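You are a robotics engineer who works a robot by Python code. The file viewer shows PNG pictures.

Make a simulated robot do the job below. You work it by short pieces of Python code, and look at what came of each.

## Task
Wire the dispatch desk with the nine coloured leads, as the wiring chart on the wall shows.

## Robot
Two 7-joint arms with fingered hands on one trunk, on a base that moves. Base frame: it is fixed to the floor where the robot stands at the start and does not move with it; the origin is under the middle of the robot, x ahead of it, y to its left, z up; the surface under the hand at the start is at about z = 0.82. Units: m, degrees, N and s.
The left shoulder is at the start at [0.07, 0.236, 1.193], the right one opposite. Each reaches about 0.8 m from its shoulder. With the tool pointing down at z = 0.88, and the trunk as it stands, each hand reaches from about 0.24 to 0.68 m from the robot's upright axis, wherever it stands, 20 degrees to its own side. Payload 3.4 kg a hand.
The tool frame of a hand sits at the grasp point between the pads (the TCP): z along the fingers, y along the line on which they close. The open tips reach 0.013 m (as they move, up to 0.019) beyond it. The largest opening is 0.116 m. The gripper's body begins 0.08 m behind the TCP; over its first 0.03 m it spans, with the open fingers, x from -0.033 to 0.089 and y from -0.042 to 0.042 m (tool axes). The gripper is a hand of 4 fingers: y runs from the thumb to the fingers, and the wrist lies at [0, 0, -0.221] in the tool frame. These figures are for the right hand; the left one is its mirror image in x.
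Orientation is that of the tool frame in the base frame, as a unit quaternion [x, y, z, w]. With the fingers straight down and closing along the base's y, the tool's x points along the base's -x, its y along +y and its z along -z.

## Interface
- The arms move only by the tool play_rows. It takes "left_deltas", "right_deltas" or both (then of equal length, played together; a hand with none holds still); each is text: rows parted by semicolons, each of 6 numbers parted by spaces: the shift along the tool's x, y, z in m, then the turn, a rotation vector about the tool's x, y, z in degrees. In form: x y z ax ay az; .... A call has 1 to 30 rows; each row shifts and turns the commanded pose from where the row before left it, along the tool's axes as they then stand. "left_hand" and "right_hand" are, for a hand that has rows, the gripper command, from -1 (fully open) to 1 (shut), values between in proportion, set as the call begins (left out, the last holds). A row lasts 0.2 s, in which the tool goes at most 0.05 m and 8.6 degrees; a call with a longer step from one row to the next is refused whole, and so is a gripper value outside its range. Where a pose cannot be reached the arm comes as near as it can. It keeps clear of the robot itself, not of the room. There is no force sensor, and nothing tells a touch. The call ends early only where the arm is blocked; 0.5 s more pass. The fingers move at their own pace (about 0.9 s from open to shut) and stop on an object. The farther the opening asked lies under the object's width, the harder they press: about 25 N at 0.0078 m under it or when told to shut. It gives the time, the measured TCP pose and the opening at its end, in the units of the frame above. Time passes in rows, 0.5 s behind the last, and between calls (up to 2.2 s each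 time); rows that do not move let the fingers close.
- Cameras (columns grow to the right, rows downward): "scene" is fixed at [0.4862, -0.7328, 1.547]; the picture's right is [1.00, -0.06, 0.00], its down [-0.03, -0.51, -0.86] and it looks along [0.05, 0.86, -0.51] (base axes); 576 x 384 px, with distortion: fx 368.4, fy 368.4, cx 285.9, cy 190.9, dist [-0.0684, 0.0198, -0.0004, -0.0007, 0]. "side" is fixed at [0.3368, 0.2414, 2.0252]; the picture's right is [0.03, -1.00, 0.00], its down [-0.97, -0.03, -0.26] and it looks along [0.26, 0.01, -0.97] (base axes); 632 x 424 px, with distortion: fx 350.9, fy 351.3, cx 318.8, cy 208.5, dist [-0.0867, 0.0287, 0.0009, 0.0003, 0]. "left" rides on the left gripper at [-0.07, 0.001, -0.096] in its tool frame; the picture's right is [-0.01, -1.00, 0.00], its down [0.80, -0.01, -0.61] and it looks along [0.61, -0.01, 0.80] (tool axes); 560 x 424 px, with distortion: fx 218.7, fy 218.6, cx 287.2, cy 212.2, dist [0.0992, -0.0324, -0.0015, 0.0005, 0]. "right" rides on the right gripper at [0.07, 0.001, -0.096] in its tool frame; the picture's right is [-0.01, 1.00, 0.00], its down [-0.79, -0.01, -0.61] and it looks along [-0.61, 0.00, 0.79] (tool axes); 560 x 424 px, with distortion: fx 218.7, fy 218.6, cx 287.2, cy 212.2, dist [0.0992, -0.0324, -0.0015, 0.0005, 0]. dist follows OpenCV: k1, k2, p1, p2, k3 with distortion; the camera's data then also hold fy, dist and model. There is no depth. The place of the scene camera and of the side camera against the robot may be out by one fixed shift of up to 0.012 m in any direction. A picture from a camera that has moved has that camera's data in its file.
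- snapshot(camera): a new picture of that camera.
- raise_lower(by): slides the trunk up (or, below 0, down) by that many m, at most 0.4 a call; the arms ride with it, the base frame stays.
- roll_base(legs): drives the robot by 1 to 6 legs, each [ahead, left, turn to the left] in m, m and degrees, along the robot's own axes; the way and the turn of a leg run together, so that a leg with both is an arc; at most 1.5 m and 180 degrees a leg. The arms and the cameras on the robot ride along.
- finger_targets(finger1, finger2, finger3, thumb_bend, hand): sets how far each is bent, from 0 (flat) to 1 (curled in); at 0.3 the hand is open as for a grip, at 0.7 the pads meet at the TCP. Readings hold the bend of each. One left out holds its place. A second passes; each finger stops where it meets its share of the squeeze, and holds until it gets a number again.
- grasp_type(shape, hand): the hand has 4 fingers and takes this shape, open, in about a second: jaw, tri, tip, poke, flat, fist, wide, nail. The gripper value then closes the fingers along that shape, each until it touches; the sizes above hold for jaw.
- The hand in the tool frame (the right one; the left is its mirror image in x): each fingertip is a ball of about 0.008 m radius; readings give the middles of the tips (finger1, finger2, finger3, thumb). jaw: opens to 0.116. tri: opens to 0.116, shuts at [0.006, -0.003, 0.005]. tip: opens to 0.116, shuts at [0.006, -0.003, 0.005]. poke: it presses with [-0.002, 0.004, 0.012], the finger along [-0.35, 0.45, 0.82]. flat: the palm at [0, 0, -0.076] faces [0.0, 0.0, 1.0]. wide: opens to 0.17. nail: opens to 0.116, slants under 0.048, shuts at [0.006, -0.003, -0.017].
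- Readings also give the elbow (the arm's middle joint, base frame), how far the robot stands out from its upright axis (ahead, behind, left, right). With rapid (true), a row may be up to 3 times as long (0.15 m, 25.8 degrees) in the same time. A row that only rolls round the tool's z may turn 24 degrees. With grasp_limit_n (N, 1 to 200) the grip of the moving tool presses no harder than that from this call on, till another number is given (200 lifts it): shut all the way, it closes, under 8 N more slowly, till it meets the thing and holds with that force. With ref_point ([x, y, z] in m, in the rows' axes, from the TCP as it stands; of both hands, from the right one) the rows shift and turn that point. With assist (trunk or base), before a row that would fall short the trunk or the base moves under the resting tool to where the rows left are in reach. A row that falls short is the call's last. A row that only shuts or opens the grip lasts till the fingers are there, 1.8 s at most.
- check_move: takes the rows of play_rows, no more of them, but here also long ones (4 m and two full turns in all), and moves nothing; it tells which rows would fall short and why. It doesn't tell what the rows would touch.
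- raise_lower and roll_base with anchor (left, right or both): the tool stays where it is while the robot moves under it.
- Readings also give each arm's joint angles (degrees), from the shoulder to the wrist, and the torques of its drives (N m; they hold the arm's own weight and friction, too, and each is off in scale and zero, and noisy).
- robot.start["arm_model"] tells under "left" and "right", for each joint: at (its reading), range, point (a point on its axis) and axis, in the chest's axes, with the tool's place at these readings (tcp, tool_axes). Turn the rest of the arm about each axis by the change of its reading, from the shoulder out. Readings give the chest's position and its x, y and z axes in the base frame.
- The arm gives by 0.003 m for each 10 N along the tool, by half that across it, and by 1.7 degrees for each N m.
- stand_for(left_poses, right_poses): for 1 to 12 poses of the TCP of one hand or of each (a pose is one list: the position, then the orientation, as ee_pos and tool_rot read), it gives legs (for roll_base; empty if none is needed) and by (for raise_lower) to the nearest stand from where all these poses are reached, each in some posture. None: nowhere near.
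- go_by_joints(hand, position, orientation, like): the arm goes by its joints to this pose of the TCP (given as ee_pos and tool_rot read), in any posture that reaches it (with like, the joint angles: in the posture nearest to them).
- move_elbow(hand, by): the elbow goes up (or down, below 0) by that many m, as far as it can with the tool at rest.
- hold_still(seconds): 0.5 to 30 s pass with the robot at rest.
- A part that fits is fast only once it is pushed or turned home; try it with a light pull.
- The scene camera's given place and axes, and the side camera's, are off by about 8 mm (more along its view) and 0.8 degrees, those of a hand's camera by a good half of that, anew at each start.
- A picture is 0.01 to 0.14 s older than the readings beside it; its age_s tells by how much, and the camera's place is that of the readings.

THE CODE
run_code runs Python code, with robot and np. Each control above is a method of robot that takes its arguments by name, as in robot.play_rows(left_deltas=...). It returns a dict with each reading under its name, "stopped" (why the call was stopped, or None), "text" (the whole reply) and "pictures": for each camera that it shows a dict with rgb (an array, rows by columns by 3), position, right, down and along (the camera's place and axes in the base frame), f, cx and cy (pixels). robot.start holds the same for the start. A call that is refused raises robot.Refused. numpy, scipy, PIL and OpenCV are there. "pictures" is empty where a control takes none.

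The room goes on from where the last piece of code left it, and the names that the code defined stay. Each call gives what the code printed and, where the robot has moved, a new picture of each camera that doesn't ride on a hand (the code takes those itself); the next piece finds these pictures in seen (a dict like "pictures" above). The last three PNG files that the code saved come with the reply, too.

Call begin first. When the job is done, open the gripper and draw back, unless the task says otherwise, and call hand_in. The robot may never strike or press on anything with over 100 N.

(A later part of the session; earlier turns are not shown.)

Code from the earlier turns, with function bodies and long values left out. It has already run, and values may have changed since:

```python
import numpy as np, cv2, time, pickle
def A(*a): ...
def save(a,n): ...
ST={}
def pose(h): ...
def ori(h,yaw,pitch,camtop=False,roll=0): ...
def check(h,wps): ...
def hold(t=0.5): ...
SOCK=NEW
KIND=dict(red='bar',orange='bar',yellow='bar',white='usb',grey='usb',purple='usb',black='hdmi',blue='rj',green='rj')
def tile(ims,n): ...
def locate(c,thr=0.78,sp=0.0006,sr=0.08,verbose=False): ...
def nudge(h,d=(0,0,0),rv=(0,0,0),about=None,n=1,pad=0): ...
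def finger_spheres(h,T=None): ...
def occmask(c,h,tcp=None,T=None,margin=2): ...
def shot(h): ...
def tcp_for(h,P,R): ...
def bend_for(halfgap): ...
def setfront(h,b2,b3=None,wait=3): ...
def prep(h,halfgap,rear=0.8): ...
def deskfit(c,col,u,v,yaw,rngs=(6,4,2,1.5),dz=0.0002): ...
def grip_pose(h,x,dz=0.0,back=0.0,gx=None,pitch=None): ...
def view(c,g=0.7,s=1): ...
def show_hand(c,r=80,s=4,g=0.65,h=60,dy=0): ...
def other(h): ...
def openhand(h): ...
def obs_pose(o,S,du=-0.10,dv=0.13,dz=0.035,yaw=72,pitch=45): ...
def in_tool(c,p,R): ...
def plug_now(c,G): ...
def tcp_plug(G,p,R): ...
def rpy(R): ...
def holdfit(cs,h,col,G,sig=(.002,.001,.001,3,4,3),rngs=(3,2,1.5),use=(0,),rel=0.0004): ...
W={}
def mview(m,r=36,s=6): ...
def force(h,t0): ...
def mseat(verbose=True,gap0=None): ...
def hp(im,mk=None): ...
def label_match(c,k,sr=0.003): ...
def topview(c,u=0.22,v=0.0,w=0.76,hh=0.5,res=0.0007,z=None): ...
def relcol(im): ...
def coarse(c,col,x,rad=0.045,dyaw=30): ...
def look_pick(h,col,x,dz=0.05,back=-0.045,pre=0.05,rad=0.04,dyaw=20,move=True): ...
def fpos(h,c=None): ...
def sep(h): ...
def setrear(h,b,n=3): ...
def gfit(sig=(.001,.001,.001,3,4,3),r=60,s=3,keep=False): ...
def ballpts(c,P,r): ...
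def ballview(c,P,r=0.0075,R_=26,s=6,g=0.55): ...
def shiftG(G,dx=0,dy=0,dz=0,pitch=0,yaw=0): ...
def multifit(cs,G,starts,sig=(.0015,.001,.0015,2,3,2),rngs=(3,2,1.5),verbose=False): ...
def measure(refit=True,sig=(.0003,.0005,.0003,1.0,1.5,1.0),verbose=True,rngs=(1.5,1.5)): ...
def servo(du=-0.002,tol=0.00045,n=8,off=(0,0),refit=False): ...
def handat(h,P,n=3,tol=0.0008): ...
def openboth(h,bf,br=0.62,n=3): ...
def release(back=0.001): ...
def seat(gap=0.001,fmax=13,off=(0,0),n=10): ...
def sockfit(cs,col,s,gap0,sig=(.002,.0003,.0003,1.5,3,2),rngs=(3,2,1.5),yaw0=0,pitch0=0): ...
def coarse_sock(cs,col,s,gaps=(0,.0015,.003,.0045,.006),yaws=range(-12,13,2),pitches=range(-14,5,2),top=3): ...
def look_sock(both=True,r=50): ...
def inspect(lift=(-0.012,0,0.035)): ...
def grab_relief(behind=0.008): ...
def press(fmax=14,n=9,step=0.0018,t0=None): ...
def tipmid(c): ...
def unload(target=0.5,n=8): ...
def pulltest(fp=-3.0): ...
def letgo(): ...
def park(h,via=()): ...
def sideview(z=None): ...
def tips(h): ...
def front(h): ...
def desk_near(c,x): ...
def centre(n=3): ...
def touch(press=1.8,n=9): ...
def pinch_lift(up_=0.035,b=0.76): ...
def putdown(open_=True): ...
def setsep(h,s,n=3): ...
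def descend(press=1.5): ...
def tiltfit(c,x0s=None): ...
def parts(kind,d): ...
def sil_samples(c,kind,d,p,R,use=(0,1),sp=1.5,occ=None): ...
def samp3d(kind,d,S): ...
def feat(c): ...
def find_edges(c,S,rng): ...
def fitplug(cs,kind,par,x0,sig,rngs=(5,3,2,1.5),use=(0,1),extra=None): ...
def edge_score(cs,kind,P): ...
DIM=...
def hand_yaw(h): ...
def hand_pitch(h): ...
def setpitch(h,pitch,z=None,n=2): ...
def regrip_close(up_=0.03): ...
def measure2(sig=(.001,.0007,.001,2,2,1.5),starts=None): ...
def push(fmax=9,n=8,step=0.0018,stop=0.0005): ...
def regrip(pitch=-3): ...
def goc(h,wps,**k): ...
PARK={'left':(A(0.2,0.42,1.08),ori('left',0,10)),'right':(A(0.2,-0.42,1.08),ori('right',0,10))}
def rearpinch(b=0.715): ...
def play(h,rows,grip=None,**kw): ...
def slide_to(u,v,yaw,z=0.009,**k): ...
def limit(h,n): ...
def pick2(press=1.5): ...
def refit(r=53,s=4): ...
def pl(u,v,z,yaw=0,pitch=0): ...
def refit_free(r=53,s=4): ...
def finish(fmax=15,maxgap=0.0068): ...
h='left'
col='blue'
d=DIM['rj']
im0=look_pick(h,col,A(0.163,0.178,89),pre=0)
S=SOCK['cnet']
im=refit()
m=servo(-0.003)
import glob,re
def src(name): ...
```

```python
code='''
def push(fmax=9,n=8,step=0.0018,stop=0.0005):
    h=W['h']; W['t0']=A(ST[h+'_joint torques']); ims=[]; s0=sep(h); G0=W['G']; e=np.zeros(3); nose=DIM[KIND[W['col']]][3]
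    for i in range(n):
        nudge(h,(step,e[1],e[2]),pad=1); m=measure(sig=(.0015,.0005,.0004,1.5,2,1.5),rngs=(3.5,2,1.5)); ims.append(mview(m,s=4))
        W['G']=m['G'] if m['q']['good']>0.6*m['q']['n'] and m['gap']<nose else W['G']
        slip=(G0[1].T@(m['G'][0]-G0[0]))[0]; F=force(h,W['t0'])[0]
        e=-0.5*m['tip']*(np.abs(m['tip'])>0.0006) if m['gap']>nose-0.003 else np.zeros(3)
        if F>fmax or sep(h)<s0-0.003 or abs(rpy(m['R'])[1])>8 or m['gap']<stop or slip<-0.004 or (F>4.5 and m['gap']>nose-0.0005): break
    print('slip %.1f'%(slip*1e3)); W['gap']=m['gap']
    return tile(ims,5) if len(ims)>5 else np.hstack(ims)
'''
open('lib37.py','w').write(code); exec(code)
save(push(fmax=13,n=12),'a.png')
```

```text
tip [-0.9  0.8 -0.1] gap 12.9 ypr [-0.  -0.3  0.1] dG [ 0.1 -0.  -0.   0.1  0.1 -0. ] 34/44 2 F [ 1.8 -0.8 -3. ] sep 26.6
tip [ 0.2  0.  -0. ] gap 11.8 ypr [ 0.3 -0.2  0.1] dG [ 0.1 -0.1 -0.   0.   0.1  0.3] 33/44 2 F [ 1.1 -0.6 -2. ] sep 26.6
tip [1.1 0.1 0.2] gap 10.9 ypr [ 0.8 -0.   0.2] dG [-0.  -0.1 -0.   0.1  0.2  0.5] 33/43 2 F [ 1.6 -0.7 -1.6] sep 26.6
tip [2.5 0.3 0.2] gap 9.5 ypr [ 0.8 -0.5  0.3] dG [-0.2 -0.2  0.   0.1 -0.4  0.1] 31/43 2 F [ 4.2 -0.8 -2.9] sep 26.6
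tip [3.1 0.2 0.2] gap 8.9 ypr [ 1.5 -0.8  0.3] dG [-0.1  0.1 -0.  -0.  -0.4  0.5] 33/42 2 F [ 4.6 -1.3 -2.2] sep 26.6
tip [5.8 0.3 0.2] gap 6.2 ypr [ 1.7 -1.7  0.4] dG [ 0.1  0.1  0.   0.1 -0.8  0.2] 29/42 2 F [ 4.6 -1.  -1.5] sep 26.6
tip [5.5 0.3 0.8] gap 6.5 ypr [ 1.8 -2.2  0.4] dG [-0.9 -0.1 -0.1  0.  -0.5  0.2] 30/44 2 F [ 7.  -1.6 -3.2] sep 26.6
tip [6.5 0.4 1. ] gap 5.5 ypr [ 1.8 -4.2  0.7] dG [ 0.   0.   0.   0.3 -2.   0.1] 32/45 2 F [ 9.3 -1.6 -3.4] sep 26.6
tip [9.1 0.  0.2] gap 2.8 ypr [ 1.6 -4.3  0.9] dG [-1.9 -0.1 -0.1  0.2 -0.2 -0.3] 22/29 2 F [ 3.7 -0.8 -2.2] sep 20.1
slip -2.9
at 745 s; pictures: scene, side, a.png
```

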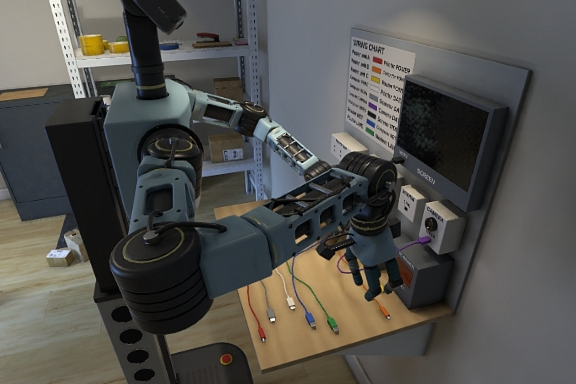

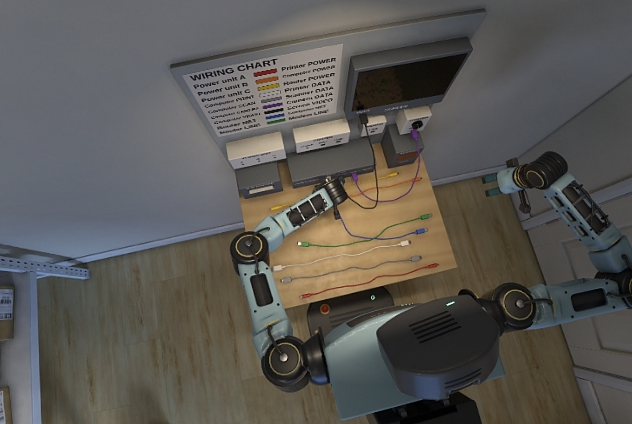

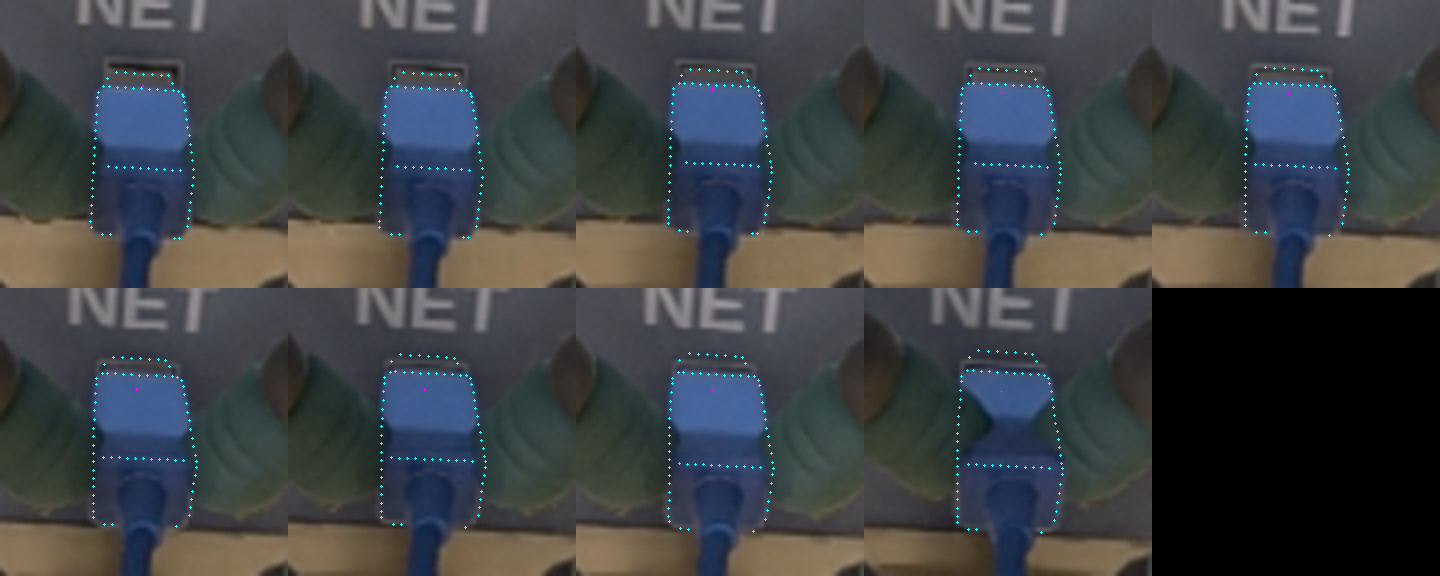

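```python
im,ok=finish(maxgap=0.008); print(ok); save(im,'a.png')
```

```text
in socket: gap 5.4 ypr [ 1.5 -2.1 -0.2] {'n': 74, 'good': 66, 'med': 0.16} 0.86
relief: tipmid [-39.7  -1.1  -0.7] sep 18.5
centred: tipmid [-39.6   0.5   0. ] sep 18.5
  press tipmid [-38.3   1.1  -0.2] F [ 4.9 -1.5 -3.3] sep 18.5
  press tipmid [-38.9   0.7   0.3] F [ 6.4 -1.9 -3.2] sep 18.3
  press tipmid [-38.2  -0.3   1. ] F [ 7.6 -2.4 -2.1] sep 18.3
  press tipmid [-35.7   0.5   0.8] F [12.3 -3.8 -3.2] sep 17.5
  press tipmid [-32.4   0.5   0. ] F [ 7.3 -1.6 -0.7] sep 17.5
  press tipmid [-32.1   0.2   0.1] F [12.5 -3.3 -3. ] sep 17.5
  press tipmid [-31.7  -0.   -0. ] F [16.1 -2.9 -3.2] sep 17.5
pull: u -32.7 -> -33.2 at F -3.2
pressed again: u -32.5 F 9.6
in socket: gap -0.5 ypr [-1.2 -2.3 -0.3] {'n': 64, 'good': 64, 'med': 0.13} 0.94
True
at 767 s; pictures: scene, side, a.png
```

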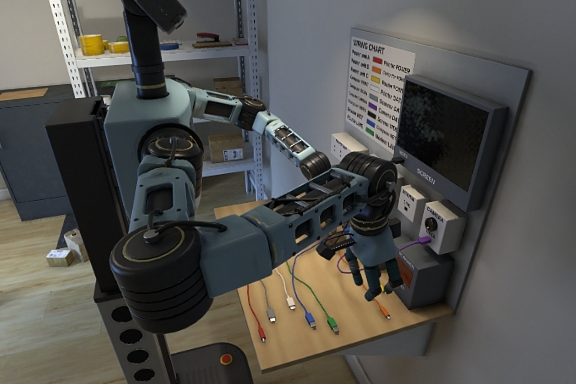

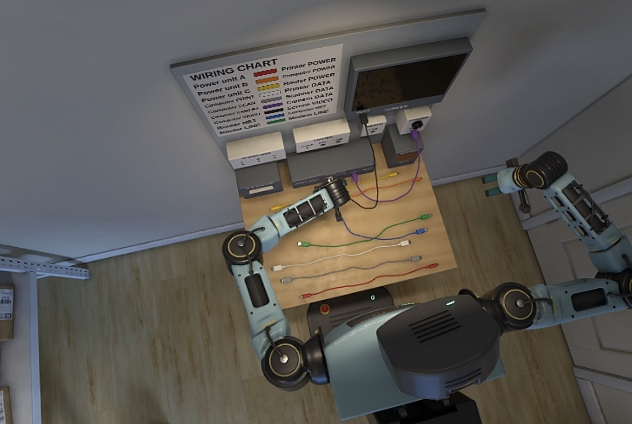

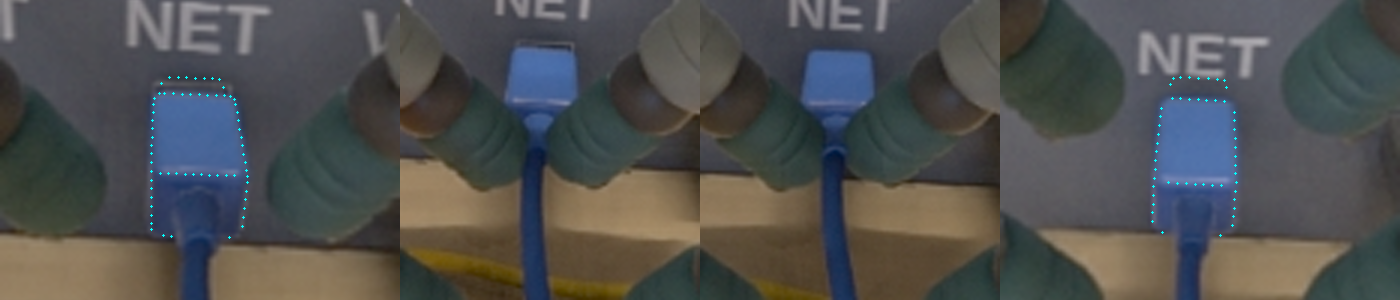

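```python
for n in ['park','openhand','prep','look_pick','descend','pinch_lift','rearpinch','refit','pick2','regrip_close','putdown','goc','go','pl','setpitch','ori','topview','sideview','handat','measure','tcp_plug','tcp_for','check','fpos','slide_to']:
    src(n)
print(PARK)
for h in('left','right'): print(h,pose(h)[0].round(3),hand_yaw(h),hand_pitch(h),fpos(h).round(3))
```

```text
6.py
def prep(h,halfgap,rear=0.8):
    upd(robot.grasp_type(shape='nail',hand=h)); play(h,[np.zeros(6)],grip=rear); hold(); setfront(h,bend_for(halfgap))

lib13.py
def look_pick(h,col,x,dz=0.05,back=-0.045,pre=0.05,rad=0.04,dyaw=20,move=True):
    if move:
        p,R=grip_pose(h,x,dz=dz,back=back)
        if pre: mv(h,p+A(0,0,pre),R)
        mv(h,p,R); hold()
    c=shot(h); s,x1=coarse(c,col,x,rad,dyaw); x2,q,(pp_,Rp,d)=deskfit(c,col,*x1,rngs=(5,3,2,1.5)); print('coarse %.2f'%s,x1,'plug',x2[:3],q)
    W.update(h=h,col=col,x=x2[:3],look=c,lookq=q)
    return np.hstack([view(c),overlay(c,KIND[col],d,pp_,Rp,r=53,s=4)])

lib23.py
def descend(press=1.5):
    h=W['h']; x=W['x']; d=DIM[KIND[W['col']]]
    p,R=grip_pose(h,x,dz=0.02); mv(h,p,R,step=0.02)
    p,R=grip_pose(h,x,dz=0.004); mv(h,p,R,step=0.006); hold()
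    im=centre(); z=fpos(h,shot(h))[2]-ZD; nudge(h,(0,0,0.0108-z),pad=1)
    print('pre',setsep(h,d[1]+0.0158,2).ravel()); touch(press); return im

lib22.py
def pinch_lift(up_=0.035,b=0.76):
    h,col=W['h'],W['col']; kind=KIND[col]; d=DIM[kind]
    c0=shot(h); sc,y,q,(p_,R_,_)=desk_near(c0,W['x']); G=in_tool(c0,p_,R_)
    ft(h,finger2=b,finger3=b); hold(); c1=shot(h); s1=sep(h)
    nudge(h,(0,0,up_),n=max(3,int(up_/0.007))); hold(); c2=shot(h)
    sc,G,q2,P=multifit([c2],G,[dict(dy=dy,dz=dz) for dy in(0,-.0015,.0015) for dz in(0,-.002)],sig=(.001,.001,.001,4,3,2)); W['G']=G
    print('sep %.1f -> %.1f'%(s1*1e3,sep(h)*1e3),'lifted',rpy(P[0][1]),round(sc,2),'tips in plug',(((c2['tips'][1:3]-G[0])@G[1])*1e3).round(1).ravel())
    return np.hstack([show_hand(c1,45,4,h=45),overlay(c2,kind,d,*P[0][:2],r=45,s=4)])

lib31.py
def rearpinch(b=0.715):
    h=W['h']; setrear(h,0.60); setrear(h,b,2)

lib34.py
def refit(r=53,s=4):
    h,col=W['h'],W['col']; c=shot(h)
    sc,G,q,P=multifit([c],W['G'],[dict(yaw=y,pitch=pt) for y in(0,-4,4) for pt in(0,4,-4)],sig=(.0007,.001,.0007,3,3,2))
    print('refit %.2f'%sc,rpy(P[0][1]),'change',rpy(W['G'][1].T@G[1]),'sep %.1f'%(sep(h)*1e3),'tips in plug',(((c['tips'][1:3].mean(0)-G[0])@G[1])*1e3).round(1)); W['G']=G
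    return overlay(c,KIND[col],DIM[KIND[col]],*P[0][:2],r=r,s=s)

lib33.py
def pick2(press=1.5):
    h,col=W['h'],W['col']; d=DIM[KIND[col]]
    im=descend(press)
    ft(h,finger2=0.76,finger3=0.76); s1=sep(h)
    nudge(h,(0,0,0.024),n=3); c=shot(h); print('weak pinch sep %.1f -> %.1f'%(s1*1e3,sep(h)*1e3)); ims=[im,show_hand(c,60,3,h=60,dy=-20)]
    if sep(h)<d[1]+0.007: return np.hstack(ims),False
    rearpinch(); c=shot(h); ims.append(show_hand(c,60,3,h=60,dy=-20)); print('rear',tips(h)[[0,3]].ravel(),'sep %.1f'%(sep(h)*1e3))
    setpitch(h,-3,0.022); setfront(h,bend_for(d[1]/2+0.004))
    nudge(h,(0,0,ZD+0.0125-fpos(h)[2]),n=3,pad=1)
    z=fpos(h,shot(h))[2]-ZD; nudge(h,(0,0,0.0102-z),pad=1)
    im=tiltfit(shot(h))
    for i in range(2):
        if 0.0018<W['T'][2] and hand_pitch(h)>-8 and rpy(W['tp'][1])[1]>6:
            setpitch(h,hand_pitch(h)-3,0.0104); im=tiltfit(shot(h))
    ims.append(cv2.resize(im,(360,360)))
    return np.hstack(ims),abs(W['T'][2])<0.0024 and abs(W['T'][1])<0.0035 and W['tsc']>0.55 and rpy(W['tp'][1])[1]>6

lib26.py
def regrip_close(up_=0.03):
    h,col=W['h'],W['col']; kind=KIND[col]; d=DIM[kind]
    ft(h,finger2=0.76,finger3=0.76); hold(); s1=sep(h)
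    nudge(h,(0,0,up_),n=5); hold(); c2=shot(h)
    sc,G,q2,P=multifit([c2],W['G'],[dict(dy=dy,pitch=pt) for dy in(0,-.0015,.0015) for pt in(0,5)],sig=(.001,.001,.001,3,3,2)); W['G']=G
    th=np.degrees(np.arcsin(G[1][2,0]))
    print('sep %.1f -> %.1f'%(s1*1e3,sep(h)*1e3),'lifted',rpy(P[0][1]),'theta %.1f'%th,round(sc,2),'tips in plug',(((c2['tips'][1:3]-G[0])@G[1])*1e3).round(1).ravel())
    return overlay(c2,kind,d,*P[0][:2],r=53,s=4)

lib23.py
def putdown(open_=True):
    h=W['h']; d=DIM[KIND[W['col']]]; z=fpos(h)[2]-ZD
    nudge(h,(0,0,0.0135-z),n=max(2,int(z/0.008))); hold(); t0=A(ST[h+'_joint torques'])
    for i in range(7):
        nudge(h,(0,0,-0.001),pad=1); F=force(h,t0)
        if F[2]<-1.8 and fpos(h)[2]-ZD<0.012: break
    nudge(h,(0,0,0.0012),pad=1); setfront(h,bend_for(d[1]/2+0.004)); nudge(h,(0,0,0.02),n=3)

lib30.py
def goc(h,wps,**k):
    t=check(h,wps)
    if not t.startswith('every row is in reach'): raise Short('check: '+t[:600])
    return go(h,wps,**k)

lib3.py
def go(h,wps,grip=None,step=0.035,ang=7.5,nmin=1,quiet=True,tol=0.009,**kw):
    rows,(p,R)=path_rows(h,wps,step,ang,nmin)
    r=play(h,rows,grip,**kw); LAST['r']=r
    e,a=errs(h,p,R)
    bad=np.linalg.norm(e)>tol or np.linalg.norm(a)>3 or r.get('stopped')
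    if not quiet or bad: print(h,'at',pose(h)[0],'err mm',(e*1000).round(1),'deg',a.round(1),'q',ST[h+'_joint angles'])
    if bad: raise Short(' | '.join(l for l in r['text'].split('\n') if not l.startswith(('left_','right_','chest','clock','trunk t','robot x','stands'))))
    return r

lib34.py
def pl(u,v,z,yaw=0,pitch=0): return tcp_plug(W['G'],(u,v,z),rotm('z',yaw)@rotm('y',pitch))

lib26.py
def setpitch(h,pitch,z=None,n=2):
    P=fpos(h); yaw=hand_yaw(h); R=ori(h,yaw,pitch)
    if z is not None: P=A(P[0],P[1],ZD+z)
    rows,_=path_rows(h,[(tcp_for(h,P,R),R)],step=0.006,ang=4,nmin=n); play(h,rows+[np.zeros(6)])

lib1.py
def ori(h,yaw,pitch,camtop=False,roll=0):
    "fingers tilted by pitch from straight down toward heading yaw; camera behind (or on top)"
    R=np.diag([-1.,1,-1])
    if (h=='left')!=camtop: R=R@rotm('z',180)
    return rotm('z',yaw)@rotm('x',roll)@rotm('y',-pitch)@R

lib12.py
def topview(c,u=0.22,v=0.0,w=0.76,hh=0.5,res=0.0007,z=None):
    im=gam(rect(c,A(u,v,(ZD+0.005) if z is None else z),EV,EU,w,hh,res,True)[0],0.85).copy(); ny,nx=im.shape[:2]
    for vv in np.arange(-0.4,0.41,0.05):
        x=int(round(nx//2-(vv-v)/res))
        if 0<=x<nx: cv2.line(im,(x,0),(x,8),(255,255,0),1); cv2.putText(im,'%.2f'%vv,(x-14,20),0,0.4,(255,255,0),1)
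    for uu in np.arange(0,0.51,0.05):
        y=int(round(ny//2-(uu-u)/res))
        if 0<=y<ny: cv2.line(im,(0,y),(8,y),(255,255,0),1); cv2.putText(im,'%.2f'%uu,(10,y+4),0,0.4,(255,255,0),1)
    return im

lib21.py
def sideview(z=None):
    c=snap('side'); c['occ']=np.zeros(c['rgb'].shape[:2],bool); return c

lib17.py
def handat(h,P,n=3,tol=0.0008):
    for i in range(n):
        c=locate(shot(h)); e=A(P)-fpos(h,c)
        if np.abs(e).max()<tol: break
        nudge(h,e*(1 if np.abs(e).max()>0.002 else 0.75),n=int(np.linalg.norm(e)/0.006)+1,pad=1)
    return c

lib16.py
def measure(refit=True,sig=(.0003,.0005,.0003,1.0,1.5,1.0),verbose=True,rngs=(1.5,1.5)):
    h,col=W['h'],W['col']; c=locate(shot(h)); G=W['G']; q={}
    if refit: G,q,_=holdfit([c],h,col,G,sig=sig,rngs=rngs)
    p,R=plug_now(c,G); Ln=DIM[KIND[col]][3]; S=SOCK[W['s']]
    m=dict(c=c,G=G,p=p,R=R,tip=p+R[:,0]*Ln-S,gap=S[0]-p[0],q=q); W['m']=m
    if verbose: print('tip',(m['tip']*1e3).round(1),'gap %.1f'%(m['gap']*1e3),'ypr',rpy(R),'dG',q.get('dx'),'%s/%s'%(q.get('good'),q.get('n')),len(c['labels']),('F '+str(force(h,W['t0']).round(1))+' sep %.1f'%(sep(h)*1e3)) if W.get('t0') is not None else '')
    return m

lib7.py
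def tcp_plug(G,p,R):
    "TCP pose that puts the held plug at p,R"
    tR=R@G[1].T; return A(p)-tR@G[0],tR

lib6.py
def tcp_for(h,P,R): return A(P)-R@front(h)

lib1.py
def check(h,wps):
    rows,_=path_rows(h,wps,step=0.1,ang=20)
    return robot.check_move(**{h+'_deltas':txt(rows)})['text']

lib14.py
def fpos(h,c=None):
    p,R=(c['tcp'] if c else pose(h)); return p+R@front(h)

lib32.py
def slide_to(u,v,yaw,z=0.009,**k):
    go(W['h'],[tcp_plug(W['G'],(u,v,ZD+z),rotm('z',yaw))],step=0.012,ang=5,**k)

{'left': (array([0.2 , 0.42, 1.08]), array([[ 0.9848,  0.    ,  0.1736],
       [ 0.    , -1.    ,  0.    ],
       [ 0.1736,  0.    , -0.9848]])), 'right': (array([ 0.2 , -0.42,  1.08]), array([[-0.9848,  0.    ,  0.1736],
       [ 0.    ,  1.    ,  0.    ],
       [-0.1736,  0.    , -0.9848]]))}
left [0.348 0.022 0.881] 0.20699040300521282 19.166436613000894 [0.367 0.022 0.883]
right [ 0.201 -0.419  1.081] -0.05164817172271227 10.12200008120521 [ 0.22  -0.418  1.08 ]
at 767 s; pictures: none, as the robot has not moved
```

```python
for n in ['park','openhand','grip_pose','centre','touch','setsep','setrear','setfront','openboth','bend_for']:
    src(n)
h='left'
R=ori(h,0,15)
goc(h,[(A(0.335,0.025,0.93),pose(h)[1]),(A(0.31,0.08,0.99),R),(A(0.25,0.25,1.05),ori(h,0,10)),PARK[h]])
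hold()
save(topview(sideview()),'a.png')
```

```text
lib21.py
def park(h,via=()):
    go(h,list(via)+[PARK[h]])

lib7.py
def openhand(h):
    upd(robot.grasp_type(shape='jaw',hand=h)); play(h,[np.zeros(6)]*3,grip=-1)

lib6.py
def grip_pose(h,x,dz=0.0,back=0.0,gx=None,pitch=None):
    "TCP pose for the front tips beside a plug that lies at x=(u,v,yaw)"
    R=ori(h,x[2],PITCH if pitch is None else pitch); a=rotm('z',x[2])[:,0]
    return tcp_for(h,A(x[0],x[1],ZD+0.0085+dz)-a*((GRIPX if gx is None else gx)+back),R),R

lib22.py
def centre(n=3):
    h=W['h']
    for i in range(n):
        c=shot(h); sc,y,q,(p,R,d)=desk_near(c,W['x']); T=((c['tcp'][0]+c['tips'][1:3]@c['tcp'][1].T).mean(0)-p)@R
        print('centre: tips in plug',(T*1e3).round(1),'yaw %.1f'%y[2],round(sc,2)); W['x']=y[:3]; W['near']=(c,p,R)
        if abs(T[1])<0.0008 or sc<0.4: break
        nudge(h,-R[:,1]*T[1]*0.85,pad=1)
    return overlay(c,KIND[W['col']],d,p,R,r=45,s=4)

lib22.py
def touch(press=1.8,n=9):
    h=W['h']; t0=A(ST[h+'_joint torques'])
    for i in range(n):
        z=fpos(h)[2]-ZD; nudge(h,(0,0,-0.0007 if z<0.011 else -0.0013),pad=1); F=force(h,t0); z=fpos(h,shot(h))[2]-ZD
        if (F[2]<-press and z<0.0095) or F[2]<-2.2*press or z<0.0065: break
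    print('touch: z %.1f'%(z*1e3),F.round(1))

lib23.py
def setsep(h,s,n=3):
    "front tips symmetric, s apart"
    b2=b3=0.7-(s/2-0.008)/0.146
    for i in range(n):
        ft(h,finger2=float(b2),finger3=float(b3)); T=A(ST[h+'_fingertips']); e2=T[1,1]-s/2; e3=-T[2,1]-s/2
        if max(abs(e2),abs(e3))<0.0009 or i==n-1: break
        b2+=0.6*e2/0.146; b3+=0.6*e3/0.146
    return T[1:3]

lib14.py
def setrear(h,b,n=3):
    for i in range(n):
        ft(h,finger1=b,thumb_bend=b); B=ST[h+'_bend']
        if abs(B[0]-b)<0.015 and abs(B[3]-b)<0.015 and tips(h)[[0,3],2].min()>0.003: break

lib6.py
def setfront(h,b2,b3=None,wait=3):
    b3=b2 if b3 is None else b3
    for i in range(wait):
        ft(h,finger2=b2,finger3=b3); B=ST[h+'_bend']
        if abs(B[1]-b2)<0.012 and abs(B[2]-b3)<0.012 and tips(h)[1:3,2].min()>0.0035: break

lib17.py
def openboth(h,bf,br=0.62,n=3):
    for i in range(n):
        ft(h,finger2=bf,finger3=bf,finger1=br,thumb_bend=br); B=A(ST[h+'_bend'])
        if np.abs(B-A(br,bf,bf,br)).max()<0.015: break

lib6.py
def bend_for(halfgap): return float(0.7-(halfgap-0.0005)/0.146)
at 774 s; pictures: scene, side, a.png
```

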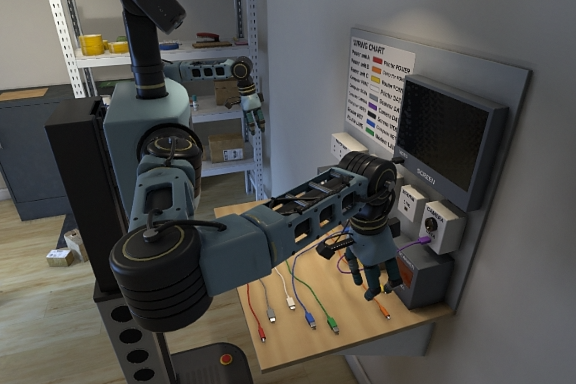

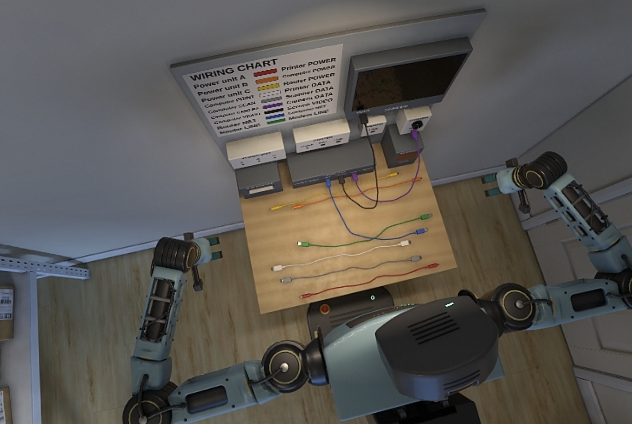

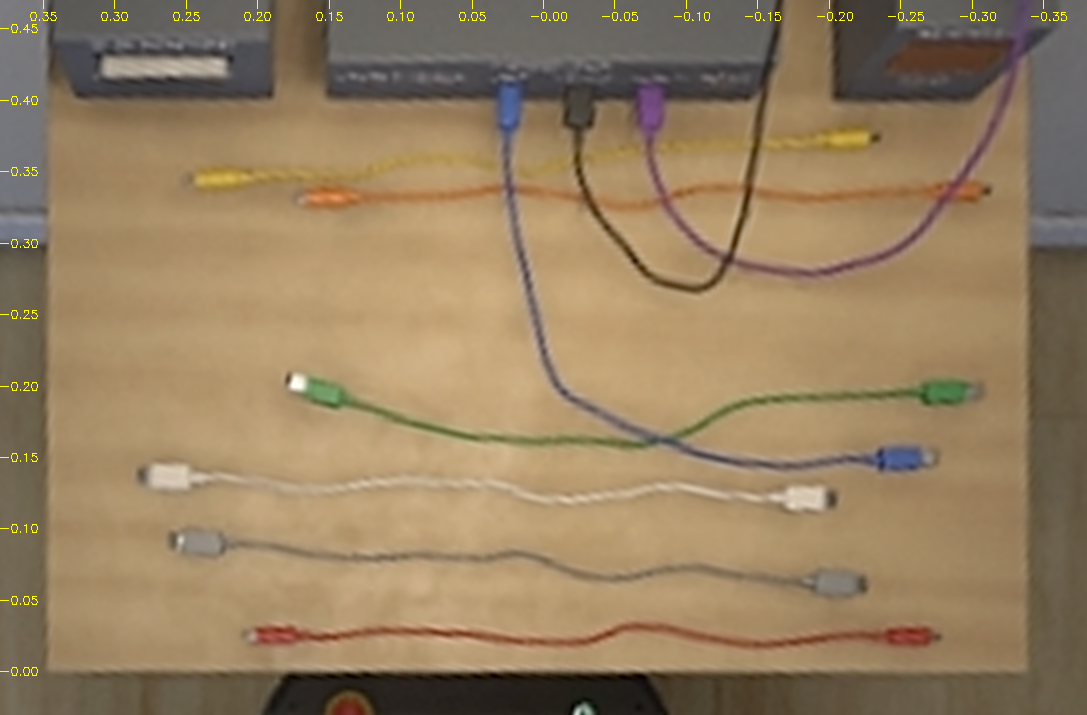

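```python
h='right'; col='blue'
prep(h,DIM['rj'][1]/2+0.004)
x=A(0.151,-0.268,-89)
p,R=grip_pose(h,x,dz=0.05,back=-0.045)
print(check(h,[(p+A(0,0,0.08),R),(p,R)])[:300])
goc(h,[(p+A(0,0,0.08),R),(p,R)])
im=look_pick(h,col,x,pre=0); print(W['lookq']); save(im,'a.png')
```

```text
every row is in reach
right fingertips at the last pose, as now bent (base frame): [[0.598, -0.106, 0.887], [0.614, -0.147, 0.879], [0.577, -0.157, 0.879], [0.571, -0.114, 0.886]]
coarse 0.58 [  0.1524  -0.2615 -89.    ] plug [  0.1527  -0.2645 -88.3947] {'n': 113, 'good': 86, 'med': 0.14}
{'n': 113, 'good': 86, 'med': 0.14}
at 786 s; pictures: scene, side, a.png
```

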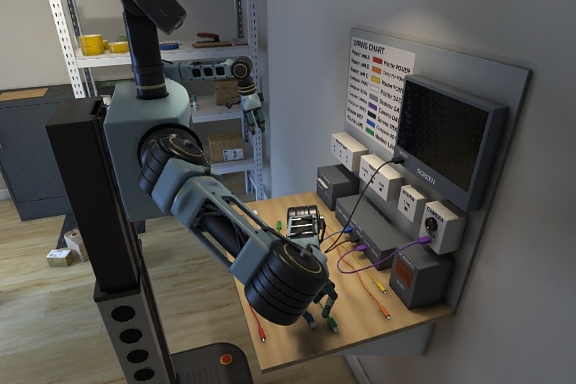

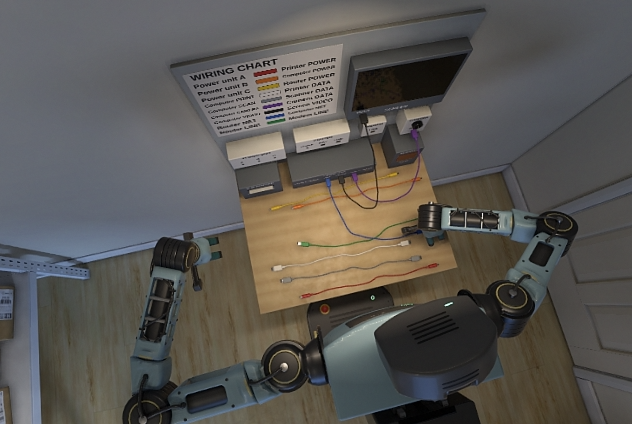

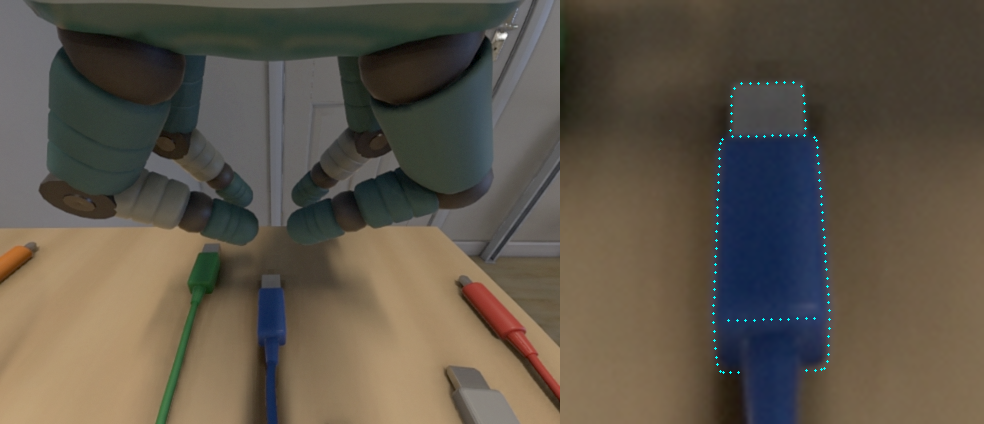

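```python
im1=descend(); im2=pinch_lift(0.03); rearpinch(); im3=refit()
save(np.hstack([im1,im2,cv2.resize(im3,(360,360))]),'a.png')
```

```text
centre: tips in plug [-19.5   1.7   6.9] yaw -88.5 0.73
centre: tips in plug [-19.5   1.5   6.8] yaw -88.5 0.77
centre: tips in plug [-20.3   0.1   6.6] yaw -88.3 0.76
pre [-0.0194  0.0161  0.0055 -0.019  -0.0161  0.0037]
touch: z 8.5 [ 0.2  1.  -2.6]
sep 26.1 -> 26.1 lifted [-87.3   1.1  -0.1] 0.78 tips in plug [-19.7  13.6   3.5 -20.5 -12.5   3.8]
refit 0.78 [-87.3   1.1  -0.3] change [ 0.   0.  -0.2] sep 26.1 tips in plug [-20.2   0.7   3.7]
at 803 s; pictures: scene, side, a.png
```

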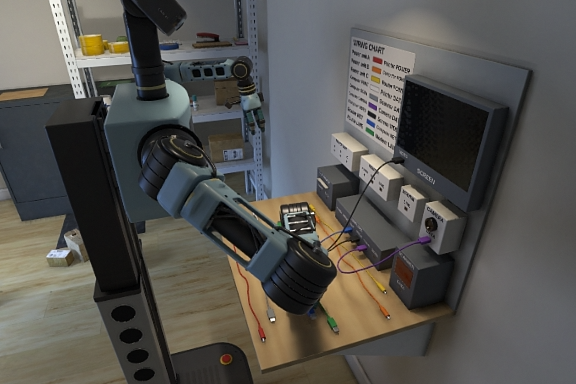

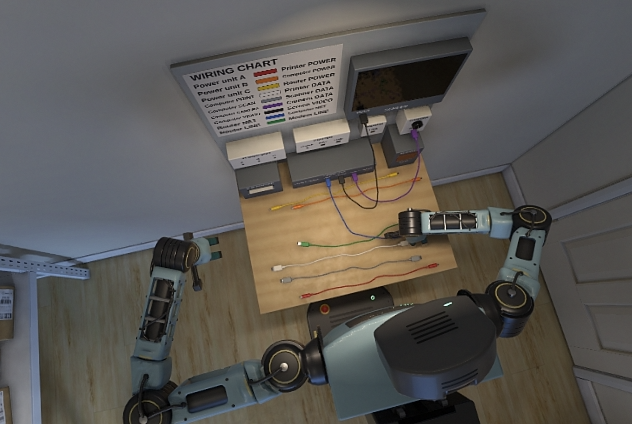

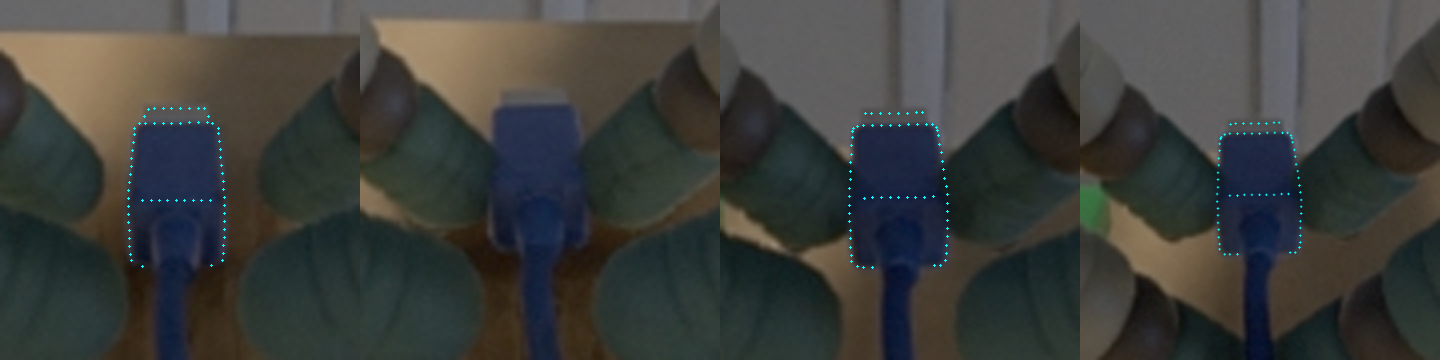

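```python
h='right'; W['s']='rnet'; S=SOCK['rnet']
wps=[pl(0.165,-0.245,0.90,-82),pl(0.22,-0.17,0.95,-55),pl(0.275,-0.05,0.99,-20),pl(0.31,0.028,1.01,0)]
print(check(h,wps+[pl(S[0]-0.03,S[1],S[2])])[:300])
goc(h,wps,step=0.018,ang=6); hold()
im=refit(); c=shot(h); save(np.hstack([view(c),im]),'a.png')
```

```text
every row is in reach
right fingertips at the last pose, as now bent (base frame): [[0.731, 0.224, 1.004], [0.764, 0.238, 1.017], [0.77, 0.213, 1.017], [0.734, 0.211, 1.003]]
refit 0.92 [-0.2 -0.9  0.1] change [ 0.  -1.1 -0.2] sep 26.1 tips in plug [-20.3   0.6   4.1]
at 808 s; pictures: scene, side, a.png
```

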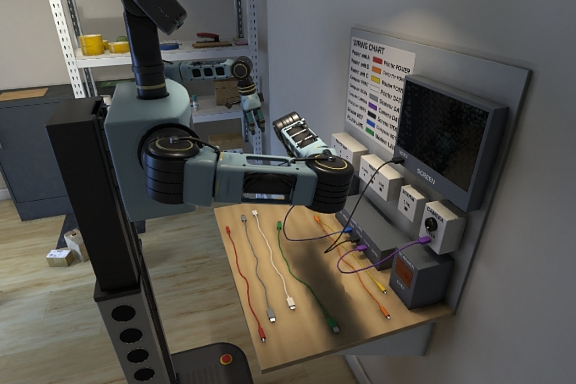

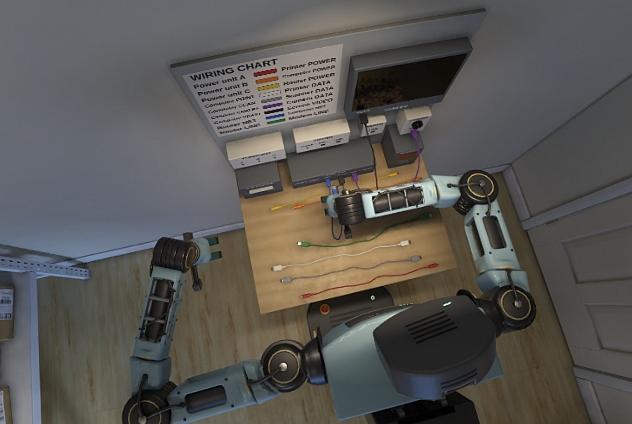

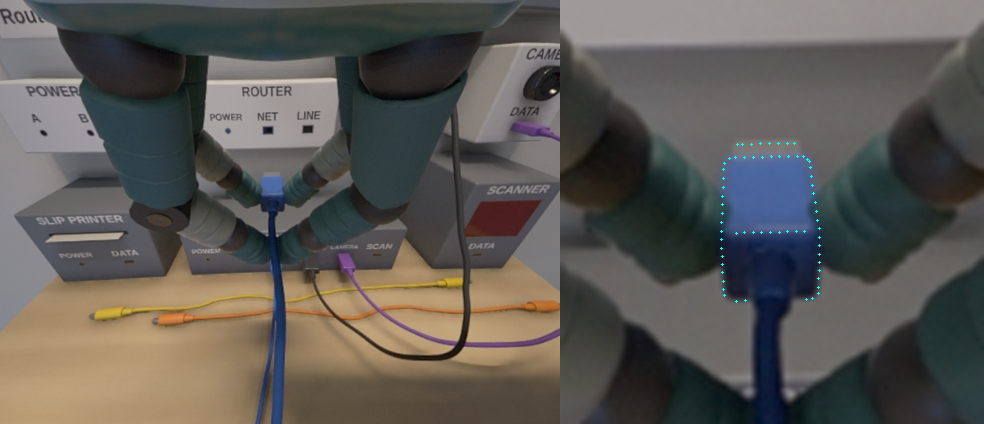

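```python
goc(h,[pl(S[0]-0.03,S[1],S[2])],step=0.015); hold()
im=refit(); W['G']=refit_free(); m=servo()
c=shot(h); save(np.hstack([view(c),cv2.resize(mview(m,s=6),(424,424))]),'a.png')
```

```text
refit 0.81 [-0.1  1.2 -0.2] change [-0.3  1.1  0.2] sep 26.1 tips in plug [-20.5   0.6   3.8]
free 0.81 [-0.2  1.4 -0.3] tips in plug [-20.3   0.5   3.7] 36 42
servo [[-19.0, -0.4, -3.2], [-4.7, 0.6, -0.4], [-2.9, -0.5, 0.0], [-1.9, -0.3, 0.3]]
tip [-1.9 -0.3  0.5] gap 13.9 ypr [-0.3 -0.4  0. ] dG [-0.   0.  -0.   0.  -0.4 -0. ] 32/42 9
at 813 s; pictures: scene, side, a.png
```

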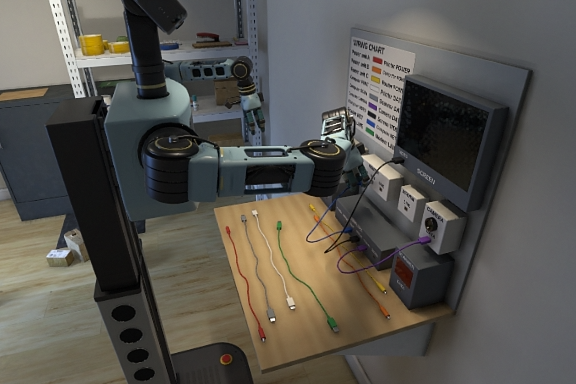

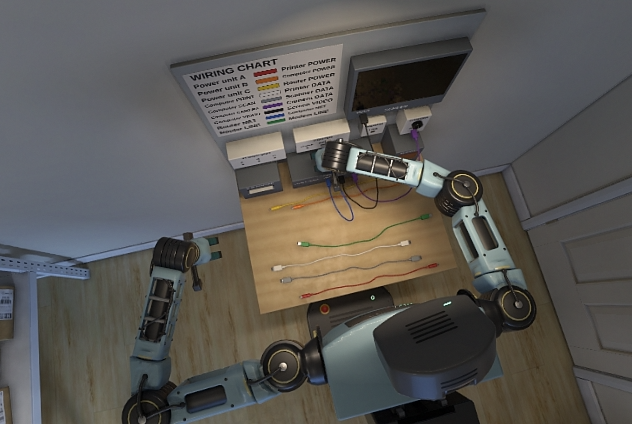

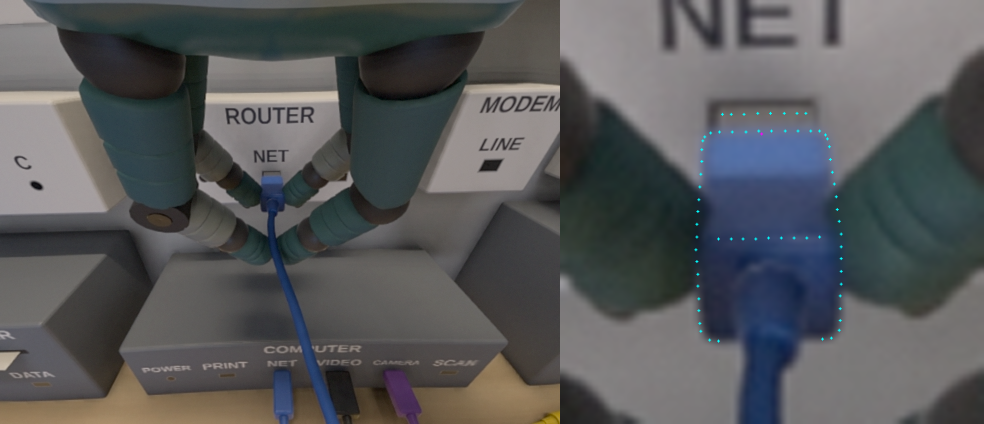

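```python
nudge(h,(0,0.0002,-0.0006),pad=1)
save(push(fmax=13,n=12),'a.png')
```

```text
tip [0.1 0.5 0. ] gap 11.9 ypr [-0.  -1.8 -0.1] dG [ 0.2  0.   0.  -0.1 -1.9  0.2] 31/40 9 F [-0.2 -0.   0.5] sep 26.1
tip [0.8 0.6 0.3] gap 11.2 ypr [-0.1 -1.6 -0.3] dG [-0.2 -0.  -0.1 -0.2  0.3 -0. ] 29/40 9 F [ 1.3 -0.1  1. ] sep 26.1
tip [2.4 0.4 0.3] gap 9.6 ypr [-1.1 -2.1  0. ] dG [-0.2 -0.2 -0.1  0.3 -0.5 -0.9] 30/42 9 F [3.9 0.5 0.5] sep 26.1
tip [4.8 0.3 0.4] gap 7.2 ypr [-1.8 -3.   0.1] dG [ 0.2 -0.1 -0.   0.  -0.9 -0.7] 31/41 7 F [3.5 0.7 0. ] sep 26.1
tip [ 5.4 -0.2  0.4] gap 6.6 ypr [-1.7 -1.8 -0.1] dG [-0.2  0.  -0.1 -0.2  1.2  0.1] 30/41 7 F [ 5.8  0.3 -1.7] sep 26.1
tip [ 6.2 -0.2  0.2] gap 5.8 ypr [-1.  -1.9 -0.4] dG [-0.1  0.1 -0.  -0.3 -0.1  0.6] 30/40 7 F [ 7.1 -0.4 -1.4] sep 26.1
tip [ 6.7 -0.   0.2] gap 5.3 ypr [-1.6 -2.  -0.1] dG [-0.1 -0.1 -0.   0.3 -0.1 -0.6] 32/41 7 F [7.4 0.  0.4] sep 26.1
tip [ 9.2  0.1 -0.5] gap 2.7 ypr [-1.7 -2.  -0.2] dG [-2.  -0.  -0.1 -0.2  0.1 -0.1] 27/32 6 F [ 2.7 -0.3  0.7] sep 21.7
slip -2.4
at 819 s; pictures: scene, side, a.png
```

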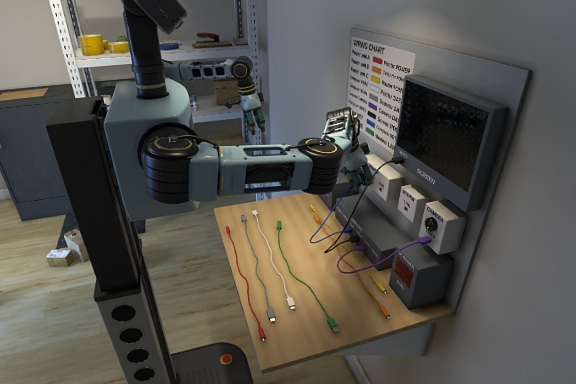

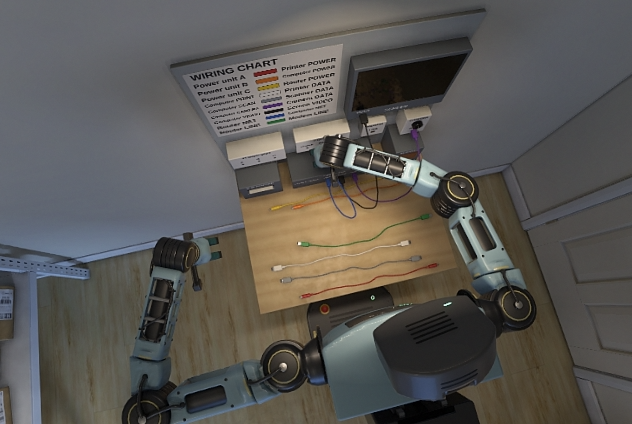

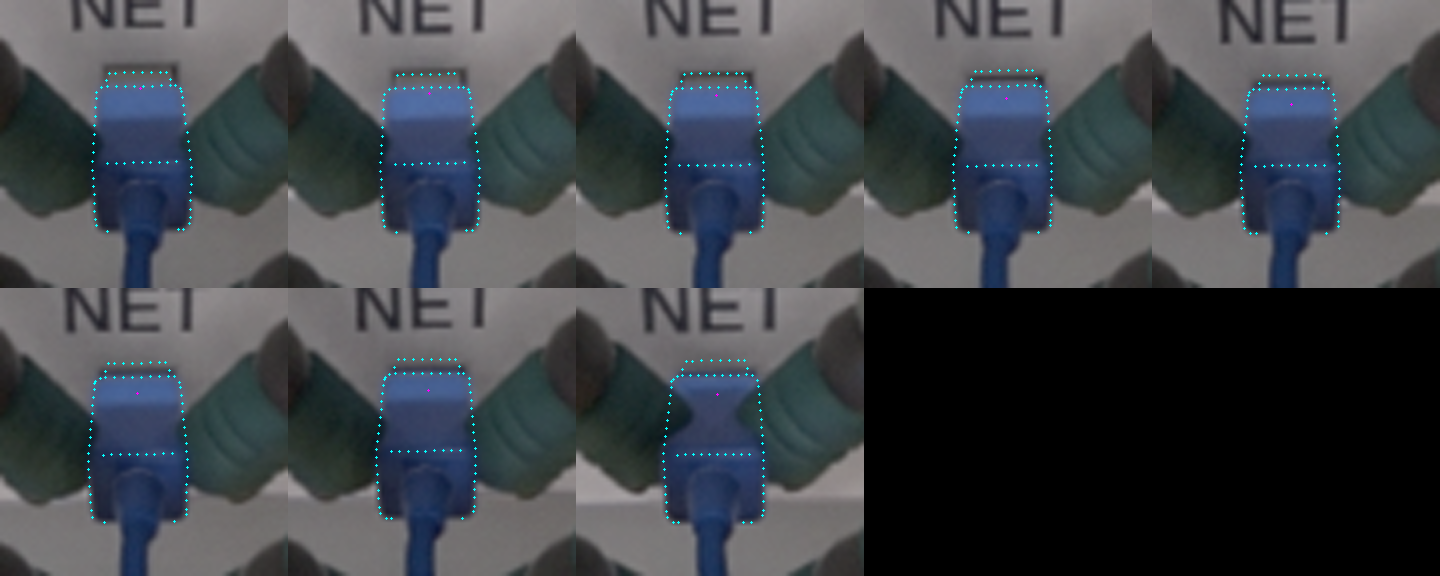

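```python
im,ok=finish(maxgap=0.008); print(ok); save(im,'a.png')
```

```text
in socket: gap 5.9 ypr [ 5.3  0.  -0.4] {'n': 73, 'good': 50, 'med': 0.14} 0.72
relief: tipmid [-41.   -3.6   1.6] sep 17.0
centred: tipmid [-40.4   0.2  -0.1] sep 17.0
  press tipmid [-39.7   0.1   0.3] F [ 2.8  0.1 -1.6] sep 17.0
  press tipmid [-38.7   0.6  -0.3] F [ 4.3  0.1 -0.5] sep 17.0
  press tipmid [-37.1   0.7   0.4] F [ 6.7 -0.3  0.8] sep 17.0
  press tipmid [-34.1   0.9  -0.1] F [ 4.5 -0.4 -0.3] sep 17.0
  press tipmid [-33.4   1.6   0.2] F [ 6.1  0.5 -0.9] sep 17.4
  press tipmid [-32.9   1.2   0.4] F [ 9.   0.5 -1.4] sep 17.4
  press tipmid [-32.2   0.7   1. ] F [13.   0.2 -1.9] sep 17.4
  press tipmid [-31.7   0.7   0.6] F [16.2  0.  -1. ] sep 17.9
pull: u -32.4 -> -33.5 at F -7.0
pressed again: u -32.5 F 10.0
in socket: gap 0.7 ypr [-0.  -0.1 -0.5] {'n': 62, 'good': 51, 'med': 0.06} 0.84
True
at 843 s; pictures: scene, side, a.png
```

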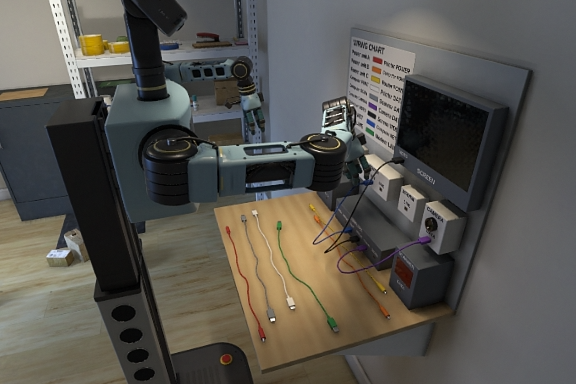

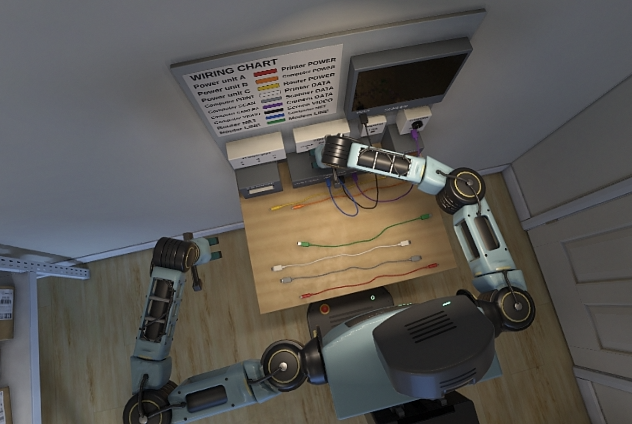

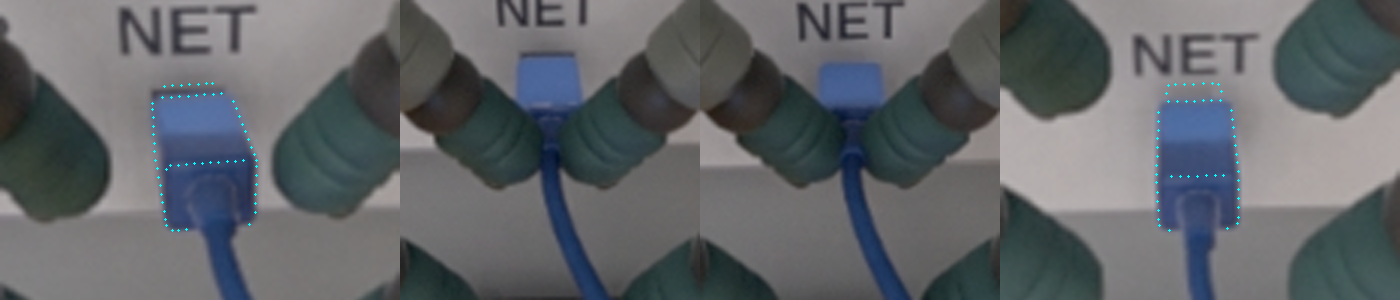

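```python
p,R=pose(h)
goc(h,[(p+A(-0.05,0,0.008),R),(p+A(-0.14,0,0.008),R)],step=0.025); hold()
c=locate(shot(h)); im=view(c)
goc(h,[(A(0.24,-0.12,1.06),ori(h,0,12)),PARK[h]]); hold()
save(im,'b.png'); save(topview(sideview()),'a.png')
```

```text
at 852 s; pictures: scene, side, b.png, a.png
```

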